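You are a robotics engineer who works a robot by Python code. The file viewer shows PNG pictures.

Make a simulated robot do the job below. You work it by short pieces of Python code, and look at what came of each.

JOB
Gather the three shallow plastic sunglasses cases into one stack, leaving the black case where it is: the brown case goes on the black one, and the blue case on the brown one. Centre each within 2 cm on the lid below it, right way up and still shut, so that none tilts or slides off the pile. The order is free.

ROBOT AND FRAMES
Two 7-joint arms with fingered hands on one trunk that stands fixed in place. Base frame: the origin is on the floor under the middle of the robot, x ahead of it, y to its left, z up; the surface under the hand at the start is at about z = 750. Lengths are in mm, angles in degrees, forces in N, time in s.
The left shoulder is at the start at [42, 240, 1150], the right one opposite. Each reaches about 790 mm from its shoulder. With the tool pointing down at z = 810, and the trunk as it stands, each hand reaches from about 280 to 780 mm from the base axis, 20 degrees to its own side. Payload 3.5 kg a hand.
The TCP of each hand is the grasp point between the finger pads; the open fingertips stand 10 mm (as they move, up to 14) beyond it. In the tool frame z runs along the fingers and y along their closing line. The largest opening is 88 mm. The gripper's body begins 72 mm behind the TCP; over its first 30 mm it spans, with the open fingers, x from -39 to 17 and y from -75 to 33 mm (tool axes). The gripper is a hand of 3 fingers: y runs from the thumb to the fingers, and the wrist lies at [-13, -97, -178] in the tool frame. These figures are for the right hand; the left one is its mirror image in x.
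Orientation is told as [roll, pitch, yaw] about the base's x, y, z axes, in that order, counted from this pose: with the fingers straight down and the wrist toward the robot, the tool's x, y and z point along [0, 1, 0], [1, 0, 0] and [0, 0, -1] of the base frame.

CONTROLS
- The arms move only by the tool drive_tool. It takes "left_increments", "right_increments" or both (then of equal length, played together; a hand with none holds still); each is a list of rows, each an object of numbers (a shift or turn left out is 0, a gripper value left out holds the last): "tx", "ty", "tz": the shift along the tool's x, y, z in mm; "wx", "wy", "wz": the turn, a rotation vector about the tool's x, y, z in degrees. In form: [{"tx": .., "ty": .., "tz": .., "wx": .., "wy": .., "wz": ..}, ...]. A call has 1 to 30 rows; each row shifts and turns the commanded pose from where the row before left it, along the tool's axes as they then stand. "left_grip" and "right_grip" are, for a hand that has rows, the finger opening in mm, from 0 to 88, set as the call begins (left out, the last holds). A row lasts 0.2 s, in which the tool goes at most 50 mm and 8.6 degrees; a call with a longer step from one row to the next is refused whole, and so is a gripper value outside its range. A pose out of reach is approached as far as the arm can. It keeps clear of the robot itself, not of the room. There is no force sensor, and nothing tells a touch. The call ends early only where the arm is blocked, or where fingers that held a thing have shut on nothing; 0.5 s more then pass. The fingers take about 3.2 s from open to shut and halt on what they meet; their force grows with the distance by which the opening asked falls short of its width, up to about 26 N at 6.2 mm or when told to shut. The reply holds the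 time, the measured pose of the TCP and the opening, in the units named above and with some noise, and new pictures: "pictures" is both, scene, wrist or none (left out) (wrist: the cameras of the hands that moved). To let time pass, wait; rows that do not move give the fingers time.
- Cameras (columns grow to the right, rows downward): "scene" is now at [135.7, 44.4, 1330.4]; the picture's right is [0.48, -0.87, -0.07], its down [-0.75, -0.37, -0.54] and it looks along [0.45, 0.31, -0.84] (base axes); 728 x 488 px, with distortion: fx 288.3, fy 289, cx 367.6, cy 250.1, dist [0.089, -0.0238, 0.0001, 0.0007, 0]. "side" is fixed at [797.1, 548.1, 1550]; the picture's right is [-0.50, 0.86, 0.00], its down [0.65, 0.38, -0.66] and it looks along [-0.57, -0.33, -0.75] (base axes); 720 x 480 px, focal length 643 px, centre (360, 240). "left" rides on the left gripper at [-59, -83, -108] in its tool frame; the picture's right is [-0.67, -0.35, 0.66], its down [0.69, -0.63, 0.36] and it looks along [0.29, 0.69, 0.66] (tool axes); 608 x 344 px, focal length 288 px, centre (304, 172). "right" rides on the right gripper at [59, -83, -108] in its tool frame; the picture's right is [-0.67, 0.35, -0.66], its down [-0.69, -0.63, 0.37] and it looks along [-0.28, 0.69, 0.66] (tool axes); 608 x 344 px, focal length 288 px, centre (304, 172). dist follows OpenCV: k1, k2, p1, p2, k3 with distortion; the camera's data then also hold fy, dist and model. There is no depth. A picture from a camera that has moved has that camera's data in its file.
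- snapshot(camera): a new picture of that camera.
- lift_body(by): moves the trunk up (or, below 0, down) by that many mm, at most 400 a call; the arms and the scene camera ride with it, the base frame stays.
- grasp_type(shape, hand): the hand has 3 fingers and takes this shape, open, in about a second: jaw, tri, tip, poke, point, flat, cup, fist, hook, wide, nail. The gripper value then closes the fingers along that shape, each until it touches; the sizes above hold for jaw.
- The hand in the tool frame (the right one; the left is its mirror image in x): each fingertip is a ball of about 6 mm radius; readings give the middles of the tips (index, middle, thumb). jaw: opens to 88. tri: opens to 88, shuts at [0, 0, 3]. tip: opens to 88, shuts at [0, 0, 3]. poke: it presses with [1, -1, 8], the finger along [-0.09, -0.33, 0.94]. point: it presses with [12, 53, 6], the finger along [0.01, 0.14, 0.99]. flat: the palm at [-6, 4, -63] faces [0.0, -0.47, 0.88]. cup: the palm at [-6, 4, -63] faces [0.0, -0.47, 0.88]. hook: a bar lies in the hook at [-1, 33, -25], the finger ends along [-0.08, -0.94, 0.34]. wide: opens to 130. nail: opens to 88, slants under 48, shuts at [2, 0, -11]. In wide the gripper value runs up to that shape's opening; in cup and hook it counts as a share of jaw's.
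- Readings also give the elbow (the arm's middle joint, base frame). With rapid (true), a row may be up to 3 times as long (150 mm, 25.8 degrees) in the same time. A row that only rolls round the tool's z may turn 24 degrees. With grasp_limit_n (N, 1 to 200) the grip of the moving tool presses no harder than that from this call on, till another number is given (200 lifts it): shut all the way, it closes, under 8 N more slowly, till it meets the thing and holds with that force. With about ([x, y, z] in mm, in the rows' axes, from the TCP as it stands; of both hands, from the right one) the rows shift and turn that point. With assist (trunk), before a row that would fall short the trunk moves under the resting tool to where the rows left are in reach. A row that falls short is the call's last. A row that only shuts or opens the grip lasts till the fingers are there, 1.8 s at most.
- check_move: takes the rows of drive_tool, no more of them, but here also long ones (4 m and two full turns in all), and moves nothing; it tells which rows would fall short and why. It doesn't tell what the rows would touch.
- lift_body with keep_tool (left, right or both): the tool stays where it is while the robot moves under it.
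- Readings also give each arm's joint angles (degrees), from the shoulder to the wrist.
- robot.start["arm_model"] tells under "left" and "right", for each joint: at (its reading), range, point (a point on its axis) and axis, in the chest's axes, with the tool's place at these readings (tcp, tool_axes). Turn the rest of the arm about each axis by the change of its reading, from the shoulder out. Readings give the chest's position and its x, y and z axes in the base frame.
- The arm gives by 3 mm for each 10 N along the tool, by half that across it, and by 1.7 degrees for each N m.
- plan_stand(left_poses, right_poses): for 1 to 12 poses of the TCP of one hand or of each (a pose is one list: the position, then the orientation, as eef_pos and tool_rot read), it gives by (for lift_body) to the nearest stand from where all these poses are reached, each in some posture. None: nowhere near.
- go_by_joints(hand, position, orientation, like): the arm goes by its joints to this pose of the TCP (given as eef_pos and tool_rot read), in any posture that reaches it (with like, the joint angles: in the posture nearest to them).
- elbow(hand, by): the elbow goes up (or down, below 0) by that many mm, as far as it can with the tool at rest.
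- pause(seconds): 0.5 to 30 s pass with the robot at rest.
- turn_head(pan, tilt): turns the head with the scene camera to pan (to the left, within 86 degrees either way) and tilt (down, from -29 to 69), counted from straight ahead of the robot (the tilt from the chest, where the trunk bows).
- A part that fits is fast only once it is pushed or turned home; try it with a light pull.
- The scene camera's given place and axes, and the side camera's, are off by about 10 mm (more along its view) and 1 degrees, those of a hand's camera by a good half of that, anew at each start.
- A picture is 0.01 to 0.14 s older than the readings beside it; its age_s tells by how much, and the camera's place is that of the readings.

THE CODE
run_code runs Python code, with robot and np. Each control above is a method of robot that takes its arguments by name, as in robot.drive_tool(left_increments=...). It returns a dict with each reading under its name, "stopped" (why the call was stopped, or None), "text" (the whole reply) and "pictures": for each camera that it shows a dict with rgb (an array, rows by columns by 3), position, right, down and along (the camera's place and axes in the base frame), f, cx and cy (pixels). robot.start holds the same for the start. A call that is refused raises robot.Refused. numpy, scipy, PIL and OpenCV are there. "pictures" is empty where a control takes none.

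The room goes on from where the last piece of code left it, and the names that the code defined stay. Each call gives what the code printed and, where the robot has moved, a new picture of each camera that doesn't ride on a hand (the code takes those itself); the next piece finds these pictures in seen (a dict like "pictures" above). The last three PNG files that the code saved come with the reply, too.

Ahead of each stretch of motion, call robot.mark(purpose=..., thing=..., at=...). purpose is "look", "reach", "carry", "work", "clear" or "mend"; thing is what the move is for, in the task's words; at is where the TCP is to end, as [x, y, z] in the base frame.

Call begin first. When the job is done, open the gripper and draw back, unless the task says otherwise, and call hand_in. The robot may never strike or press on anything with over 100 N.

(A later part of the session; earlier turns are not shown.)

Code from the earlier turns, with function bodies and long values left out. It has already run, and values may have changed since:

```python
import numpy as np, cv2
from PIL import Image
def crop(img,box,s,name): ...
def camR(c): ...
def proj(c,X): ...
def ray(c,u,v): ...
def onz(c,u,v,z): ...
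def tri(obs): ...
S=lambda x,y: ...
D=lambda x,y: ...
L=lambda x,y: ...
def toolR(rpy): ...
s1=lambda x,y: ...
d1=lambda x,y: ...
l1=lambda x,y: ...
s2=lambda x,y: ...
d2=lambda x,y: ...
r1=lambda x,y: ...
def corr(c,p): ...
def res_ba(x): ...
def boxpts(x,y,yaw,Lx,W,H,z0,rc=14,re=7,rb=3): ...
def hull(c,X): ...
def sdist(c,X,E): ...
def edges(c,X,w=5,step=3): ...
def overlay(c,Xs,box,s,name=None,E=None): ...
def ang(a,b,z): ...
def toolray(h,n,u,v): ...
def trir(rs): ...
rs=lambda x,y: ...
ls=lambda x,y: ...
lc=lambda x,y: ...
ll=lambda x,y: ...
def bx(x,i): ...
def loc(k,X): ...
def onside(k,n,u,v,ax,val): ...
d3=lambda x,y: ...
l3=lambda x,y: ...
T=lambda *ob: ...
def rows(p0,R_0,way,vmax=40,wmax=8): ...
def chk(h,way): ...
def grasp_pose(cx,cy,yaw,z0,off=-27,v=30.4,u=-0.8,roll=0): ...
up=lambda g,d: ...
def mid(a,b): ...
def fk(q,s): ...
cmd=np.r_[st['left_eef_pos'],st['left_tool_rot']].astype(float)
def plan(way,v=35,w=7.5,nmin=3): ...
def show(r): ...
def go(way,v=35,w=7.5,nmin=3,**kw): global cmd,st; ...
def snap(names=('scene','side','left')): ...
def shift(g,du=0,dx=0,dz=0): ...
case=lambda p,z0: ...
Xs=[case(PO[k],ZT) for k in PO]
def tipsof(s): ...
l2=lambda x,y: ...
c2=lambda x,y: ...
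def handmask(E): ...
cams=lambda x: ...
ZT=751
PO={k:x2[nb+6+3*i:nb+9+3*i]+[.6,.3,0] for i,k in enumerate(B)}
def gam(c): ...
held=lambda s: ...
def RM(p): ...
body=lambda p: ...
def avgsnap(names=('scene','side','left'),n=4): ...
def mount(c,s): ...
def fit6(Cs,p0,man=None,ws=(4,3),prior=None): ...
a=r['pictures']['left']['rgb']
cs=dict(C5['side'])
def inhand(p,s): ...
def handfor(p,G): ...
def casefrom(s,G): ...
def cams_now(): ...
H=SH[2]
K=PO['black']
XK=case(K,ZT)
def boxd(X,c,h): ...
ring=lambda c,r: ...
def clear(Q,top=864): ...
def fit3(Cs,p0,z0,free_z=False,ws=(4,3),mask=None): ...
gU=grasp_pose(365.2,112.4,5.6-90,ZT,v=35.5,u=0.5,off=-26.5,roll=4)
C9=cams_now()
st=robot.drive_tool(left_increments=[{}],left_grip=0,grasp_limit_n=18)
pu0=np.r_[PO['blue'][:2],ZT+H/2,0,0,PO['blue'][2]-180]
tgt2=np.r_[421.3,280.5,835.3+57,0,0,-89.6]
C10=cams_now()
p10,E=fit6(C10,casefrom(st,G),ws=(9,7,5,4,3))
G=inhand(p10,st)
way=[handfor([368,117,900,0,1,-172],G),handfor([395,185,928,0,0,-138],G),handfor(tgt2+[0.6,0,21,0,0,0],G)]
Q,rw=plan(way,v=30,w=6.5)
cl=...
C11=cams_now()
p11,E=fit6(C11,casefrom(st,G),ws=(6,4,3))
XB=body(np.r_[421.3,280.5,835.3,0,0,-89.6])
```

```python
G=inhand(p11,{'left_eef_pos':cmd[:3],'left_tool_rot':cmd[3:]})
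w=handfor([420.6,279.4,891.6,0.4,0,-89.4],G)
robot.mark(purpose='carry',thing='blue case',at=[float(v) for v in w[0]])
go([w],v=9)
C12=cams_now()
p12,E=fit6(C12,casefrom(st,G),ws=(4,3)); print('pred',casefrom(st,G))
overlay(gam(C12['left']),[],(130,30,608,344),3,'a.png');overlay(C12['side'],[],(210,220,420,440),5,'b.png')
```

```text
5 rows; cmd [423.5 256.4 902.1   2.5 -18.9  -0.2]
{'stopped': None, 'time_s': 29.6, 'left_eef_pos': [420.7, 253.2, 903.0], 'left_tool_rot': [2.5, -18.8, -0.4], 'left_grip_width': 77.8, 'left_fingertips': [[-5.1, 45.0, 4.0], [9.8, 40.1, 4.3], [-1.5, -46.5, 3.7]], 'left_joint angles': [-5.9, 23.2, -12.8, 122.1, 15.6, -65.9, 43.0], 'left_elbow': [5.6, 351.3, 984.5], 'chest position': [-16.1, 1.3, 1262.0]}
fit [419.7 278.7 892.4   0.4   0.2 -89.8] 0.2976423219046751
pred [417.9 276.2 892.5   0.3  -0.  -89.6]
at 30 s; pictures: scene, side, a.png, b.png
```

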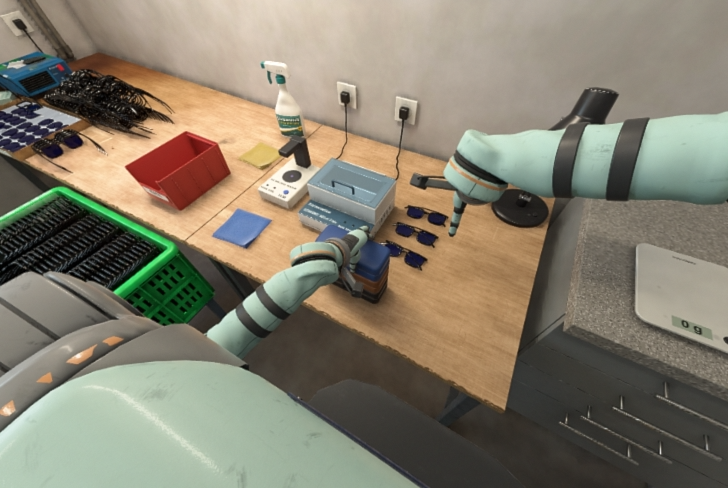

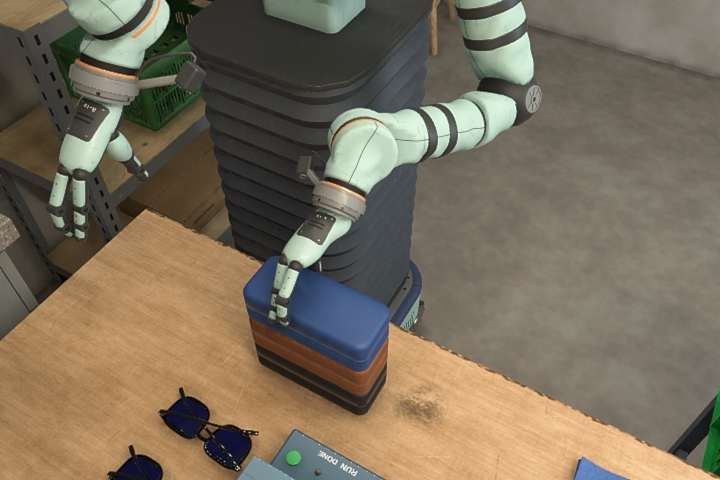

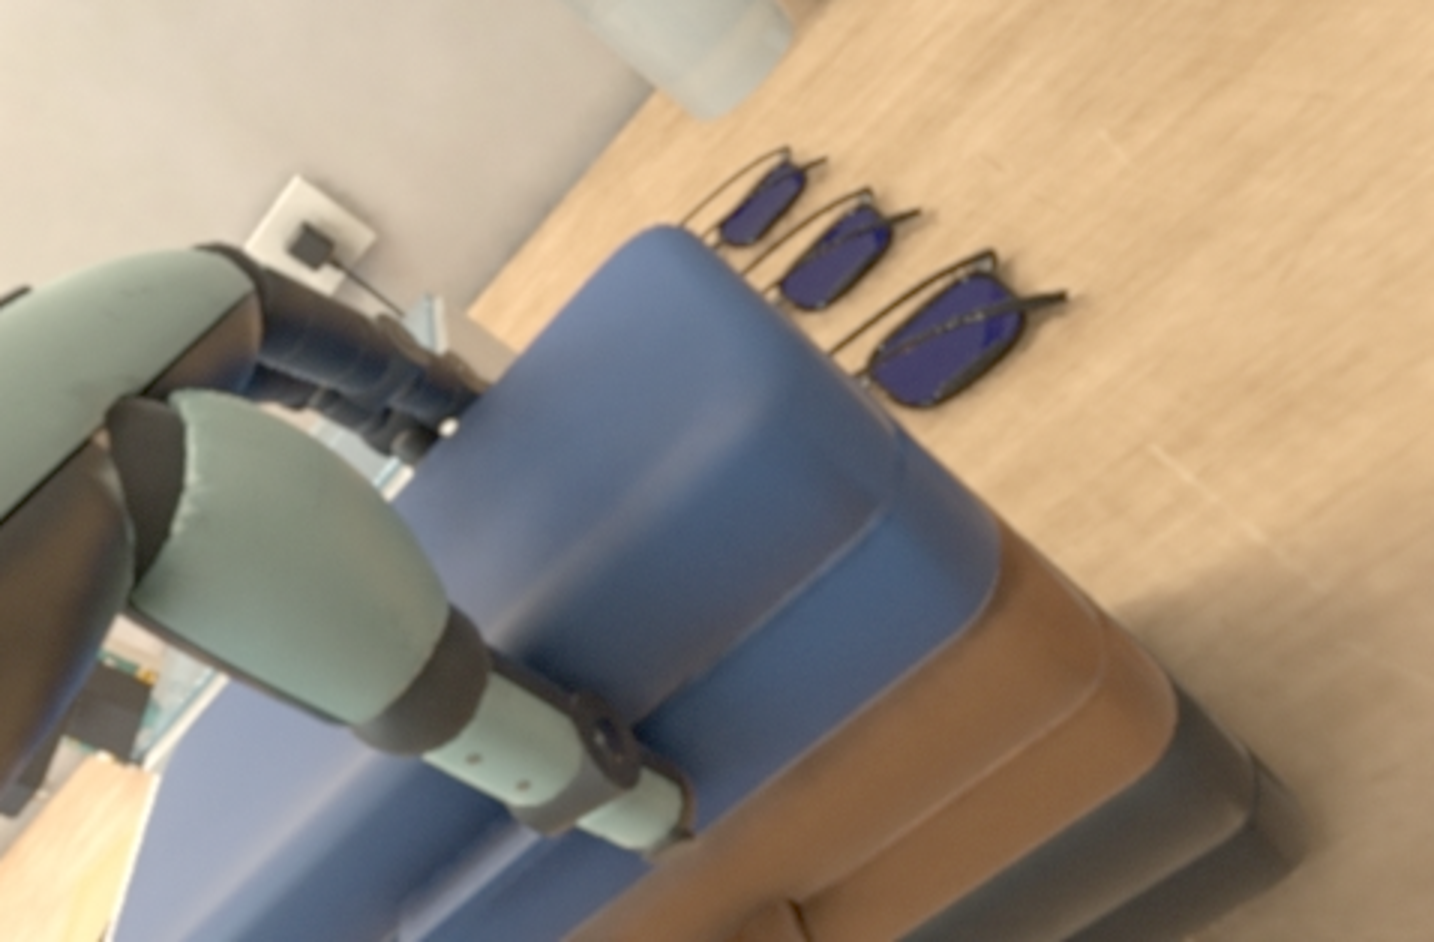

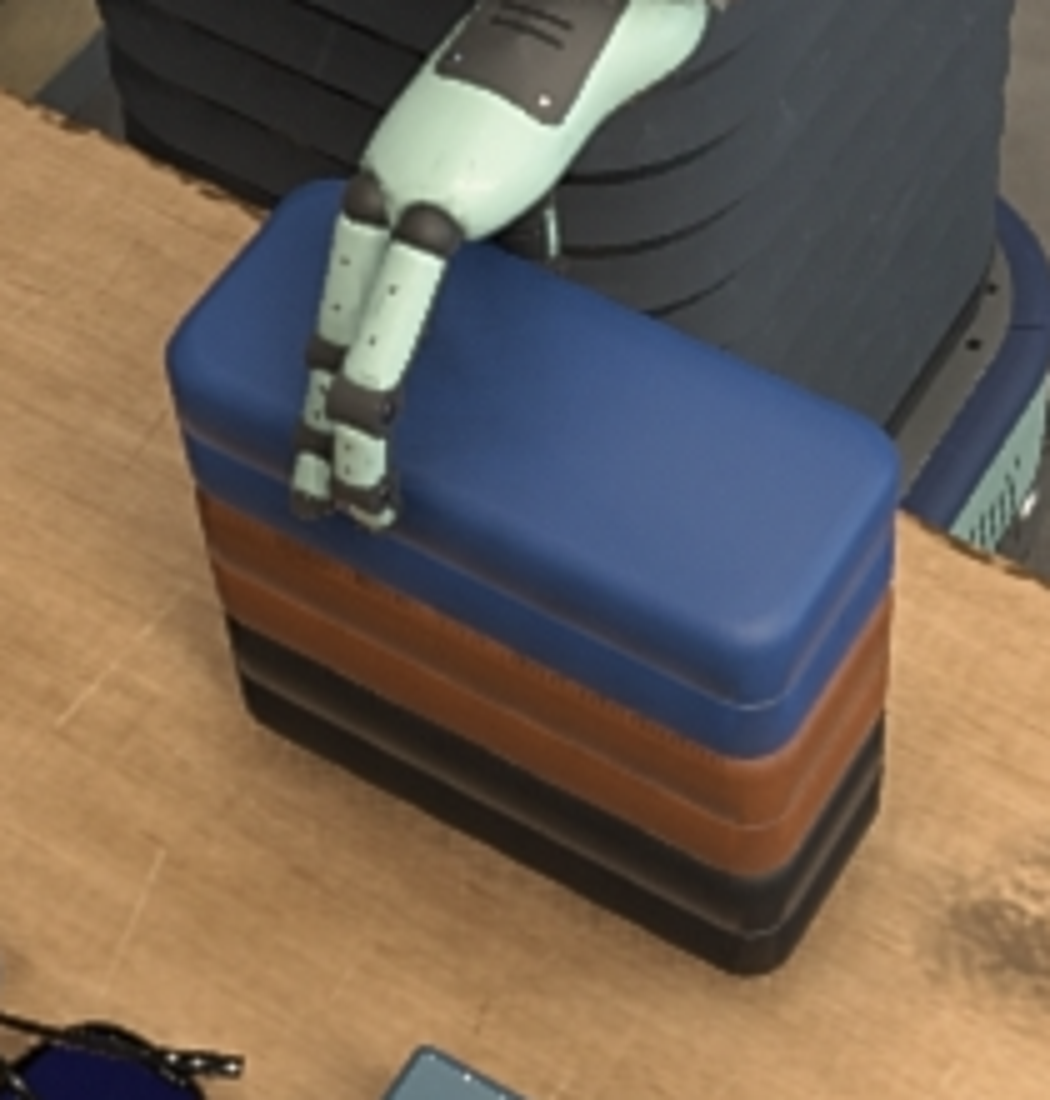

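```python
end=[385.,390.,1020.]
robot.mark(purpose='clear',thing='blue case',at=end)
st=robot.drive_tool(left_increments=[{}],left_grip=88); show(st)
assert st['left_grip_width']>85
go([(cmd[:3]+[-1,-2,25],[2.3,-18.5,0]),(cmd[:3]+[-2,-2,62],[2,-16,0]),(end,[0,-4,0])],v=28)
C13=cams_now()
cs={n:C13[n] for n in ['scene','side']}
pf,E=fit6(cs,p12,ws=(3,2))
for nm,z in [('black',ZT),('brown',ZT+57),('blue',ZT+114)]:
    print(nm,[fit3({n:cs[n]},K,z,ws=(3,2)) for n in cs])
Xs=[case(K,ZT+57*i) for i in range(3)]
a=np.hstack([overlay(C13['side'],[],(220,230,410,430),4),overlay(C13['side'],Xs,(220,230,410,430),4)]);Image.fromarray(a).save('a.png')
a=np.hstack([overlay(gam(C13['scene']),[],(300,205,410,315),7),overlay(gam(C13['scene']),Xs,(300,205,410,315),7)]);Image.fromarray(a).save('b.png')
```

```text
{'stopped': None, 'time_s': 30.7, 'left_eef_pos': [422.0, 254.7, 902.5], 'left_tool_rot': [2.5, -18.7, -0.4], 'left_grip_width': 80.2, 'left_fingertips': [[-5.2, 47.5, 3.1], [10.4, 45.5, 4.1], [-0.6, -50.1, 0.7]], 'left_joint angles': [-5.9, 23.2, -12.8, 121.9, 15.6, -65.7, 42.9], 'left_elbow': [7.4, 355.0, 984.3], 'chest position': [-16.2, 1.2, 1262.0]}
Traceback (most recent call last):
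  File "code26", line 5, in <module>
    assert st['left_grip_width']>85
           ^^^^^^^^^^^^^^^^^^^^^^^^
AssertionError
at 31 s; pictures: scene, side
```

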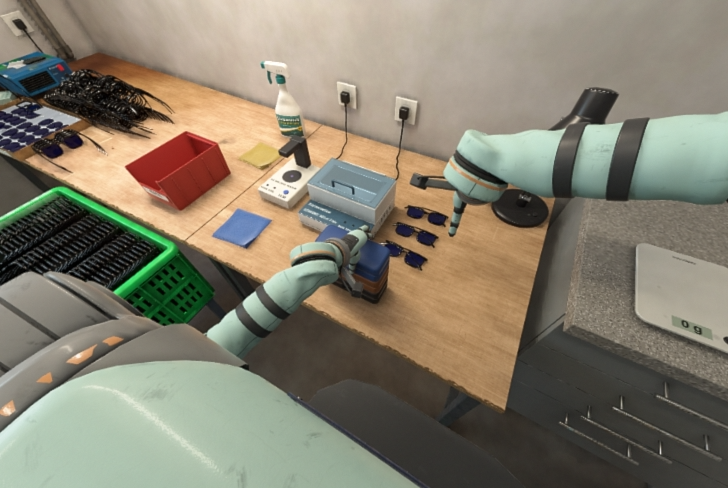

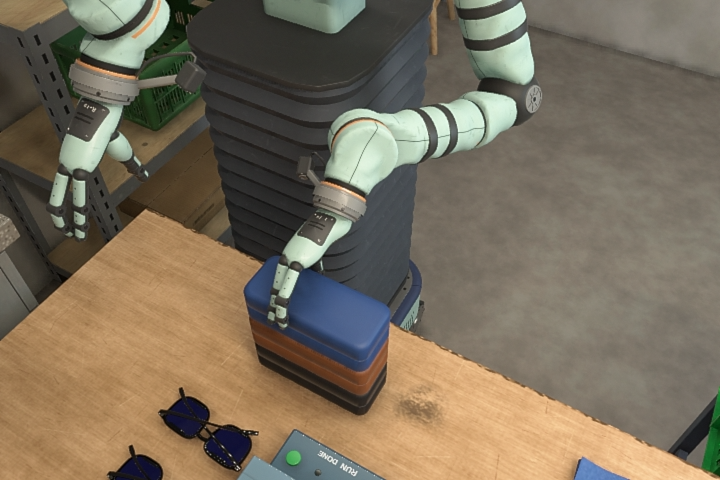

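```python
st=robot.pause(seconds=0.5); show(st)
C13=cams_now()
print('tips in case',(tipsof(st)-p12[:3])@RM(p12)+[0,0,H/2])
overlay(gam(C13['left']),[],(130,30,608,344),3,'a.png');overlay(C13['side'],[],(210,220,420,440),5,'b.png')
```

```text
{'stopped': None, 'time_s': 33.3, 'left_eef_pos': [422.0, 254.7, 902.6], 'left_tool_rot': [2.5, -18.7, -0.4], 'left_grip_width': 80.2, 'left_fingertips': [[-5.2, 47.5, 3.1], [10.4, 45.5, 4.1], [-0.6, -50.1, 0.7]], 'left_joint angles': [-5.9, 23.2, -12.8, 122.0, 15.6, -65.8, 42.9], 'left_elbow': [7.4, 355.0, 984.3], 'chest position': [-16.3, 1.3, 1262.0]}
tips in case [[ 29.5  48.3  49.3]
 [ 13.8  46.7  48.3]
 [ 24.  -45.1  21. ]]
at 34 s; pictures: scene, side, a.png, b.png
```

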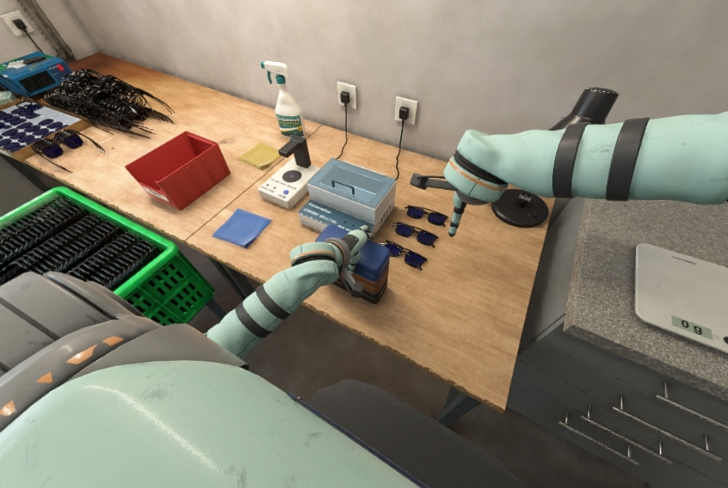

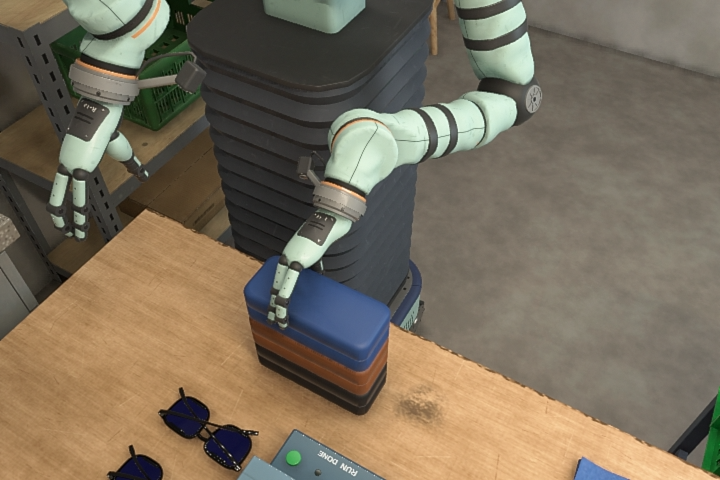

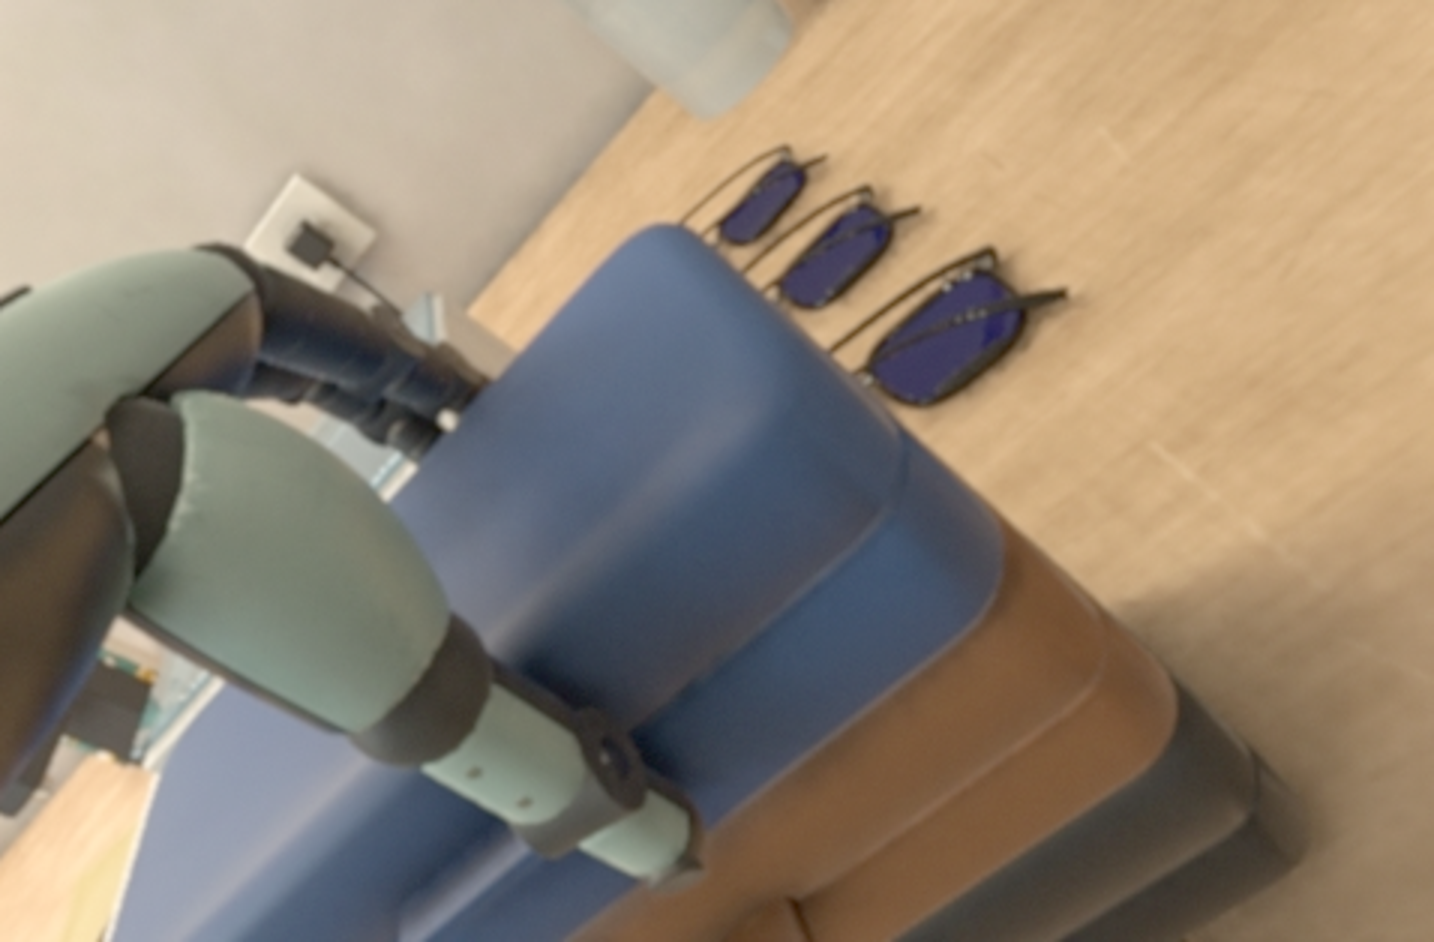

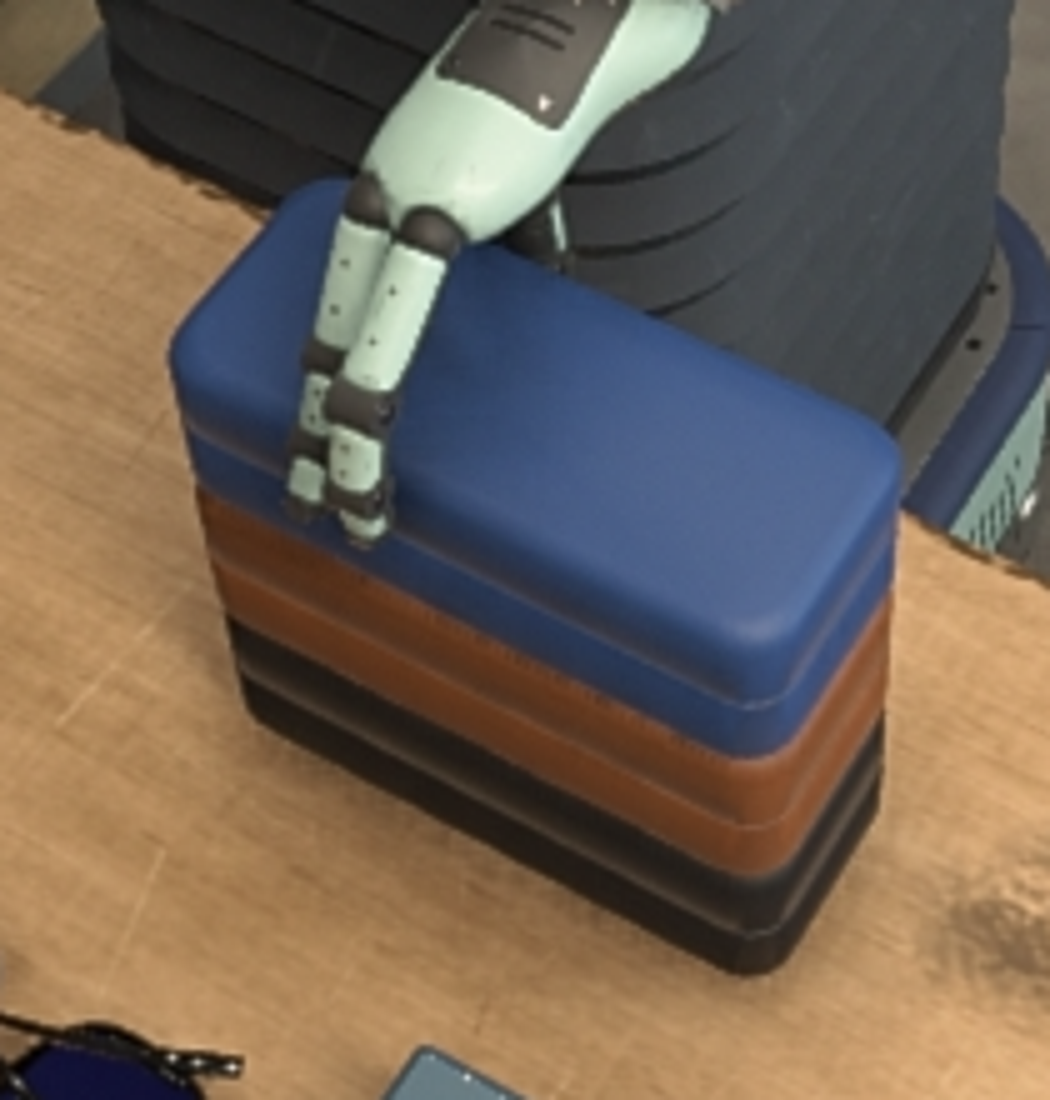

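```python
robot.mark(purpose='clear',thing='blue case',at=end)
c0=cmd.copy()
first=[(c0[:3]+[-.5,-3,4],c0[3:]),(c0[:3]+[-1,-5.5,12],c0[3:]),(c0[:3]+[-2,-6.5,24],c0[3:])]
rw0=rows(c0[:3],toolR(c0[3:]),first)
cmd=np.r_[first[-1][0],first[-1][1]]
Q,rw=plan([(c0[:3]+[-4,-5,62],[2,-16,0]),(end,[0,-4,0])],v=32)
t=robot.check_move(left_increments=rw0+rw)['text']; print(t)
if 'every row is in reach' not in t:
    cmd=c0; raise RuntimeError(t)
st=robot.drive_tool(left_increments=rw0+rw,left_grip=88); cmd=Q[-1].copy(); show(st)
C13=cams_now()
cs={n:C13[n] for n in ['scene','side']}
pf,E=fit6(cs,p12,ws=(3,2))
for nm,z in [('black',ZT),('brown',ZT+57),('blue',ZT+114)]:
    print(nm,[fit3({n:cs[n]},K,z,ws=(3,2)) for n in cs])
Xs=[case(K,ZT+57*i) for i in range(3)]
a=np.hstack([overlay(C13['side'],[],(220,230,410,430),4),overlay(C13['side'],Xs,(220,230,410,430),4)]);Image.fromarray(a).save('a.png')
a=np.hstack([overlay(gam(C13['scene']),[],(300,205,410,315),7),overlay(gam(C13['scene']),Xs,(300,205,410,315),7)]);Image.fromarray(a).save('b.png')
```

```text
every row is in reach
left fingertips at the last pose, as now bent (base frame): [[431.0, 383.0, 1021.0], [429.0, 398.0, 1020.0], [334.0, 388.0, 1016.0]]
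{'stopped': None, 'time_s': 36.5, 'left_eef_pos': [384.0, 388.1, 1020.0], 'left_tool_rot': [0.2, -3.9, 0.0], 'left_grip_width': 83.8, 'left_fingertips': [[-5.5, 49.5, 1.8], [10.0, 50.2, 3.5], [-0.6, -50.1, 0.7]], 'left_joint angles': [0.8, 35.5, 20.4, 129.1, 74.7, -109.6, 43.7], 'left_elbow': [45.1, 422.4, 1021.6], 'chest position': [-16.0, 2.2, 1262.0]}
fit [419.6 279.8 893.3   1.4  -0.1 -89.8] 0.2263103294367781
black [array([419.6, 279.1,  90.5, 751. ]), array([420. , 279.9,  90.4, 751. ])]
brown [array([418.3, 278.2,  90.7, 808. ]), array([421.1, 280.7,  90.7, 808. ])]
blue [array([420.3, 279.3,  90.3, 865. ]), array([419.1, 279.5,  90.2, 865. ])]
at 36 s; pictures: scene, side, a.png, b.png
```

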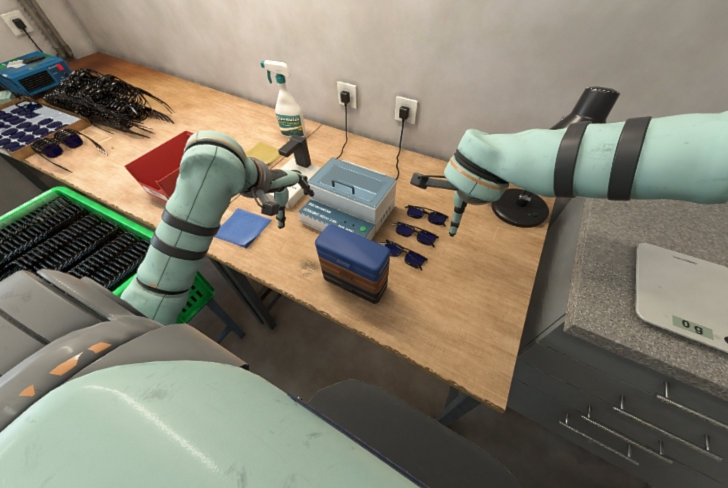

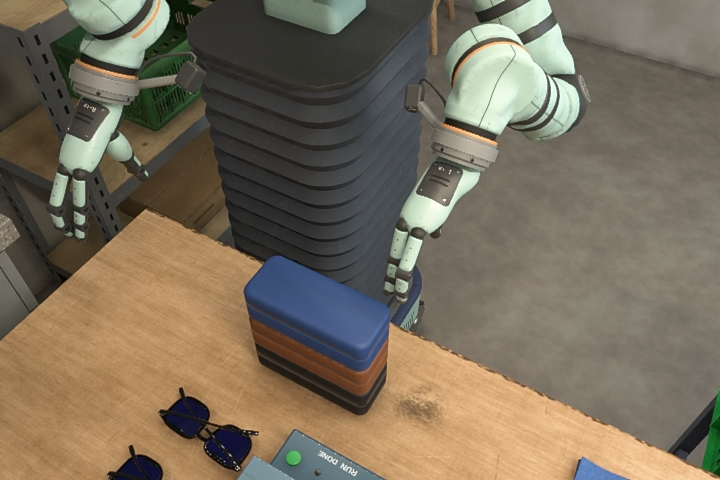

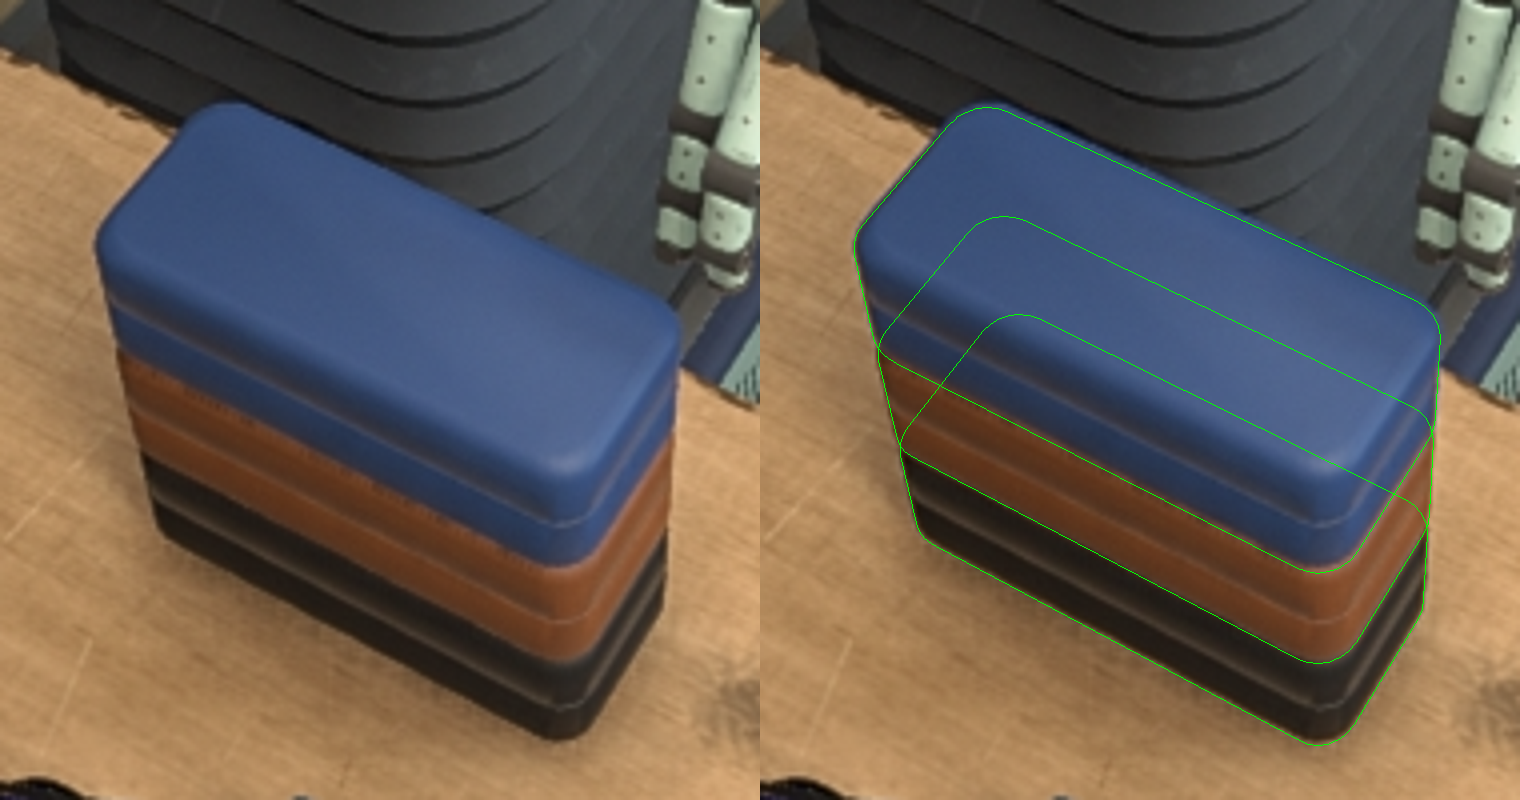

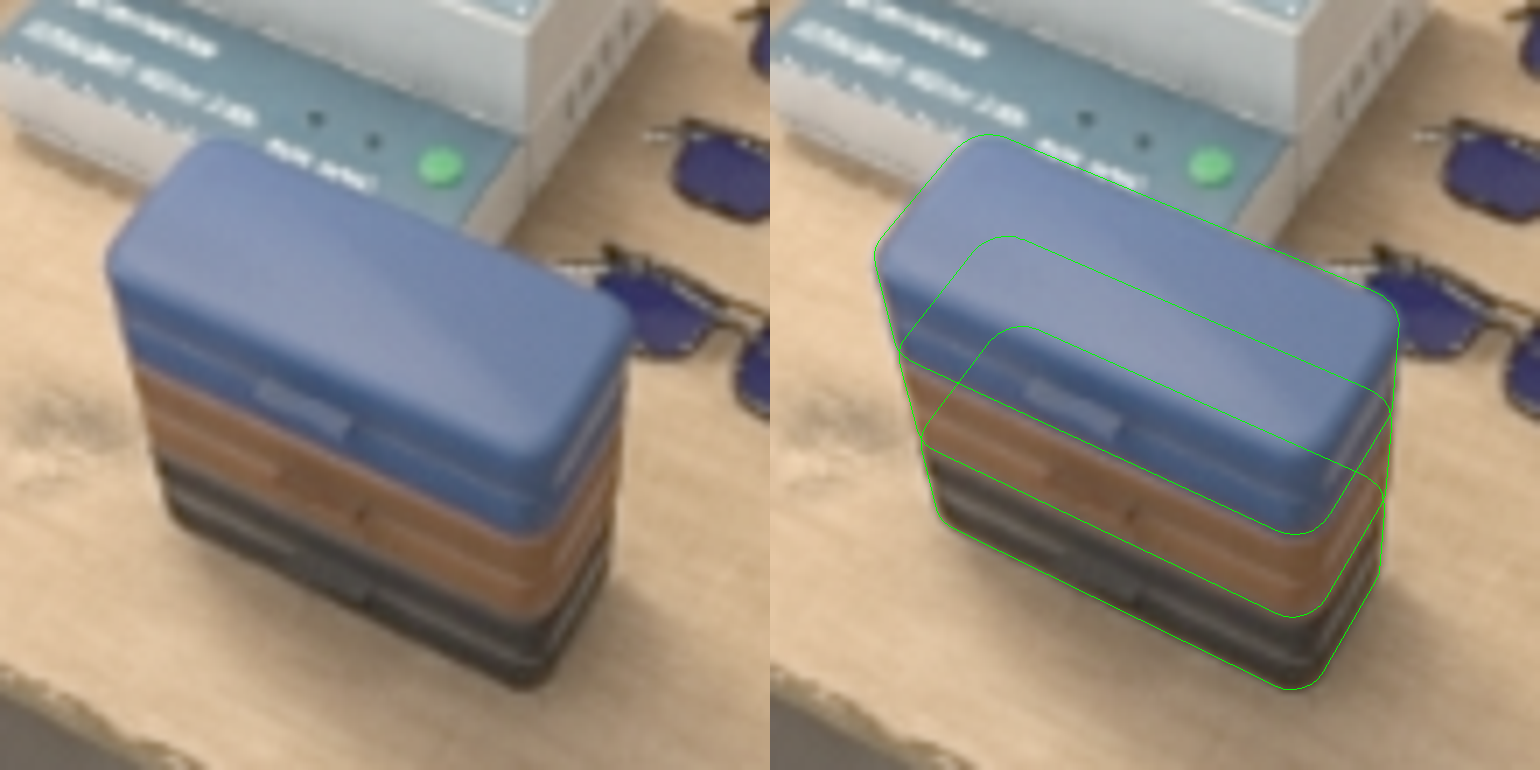

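Request:
hand_in()

```text
Handed in.
```

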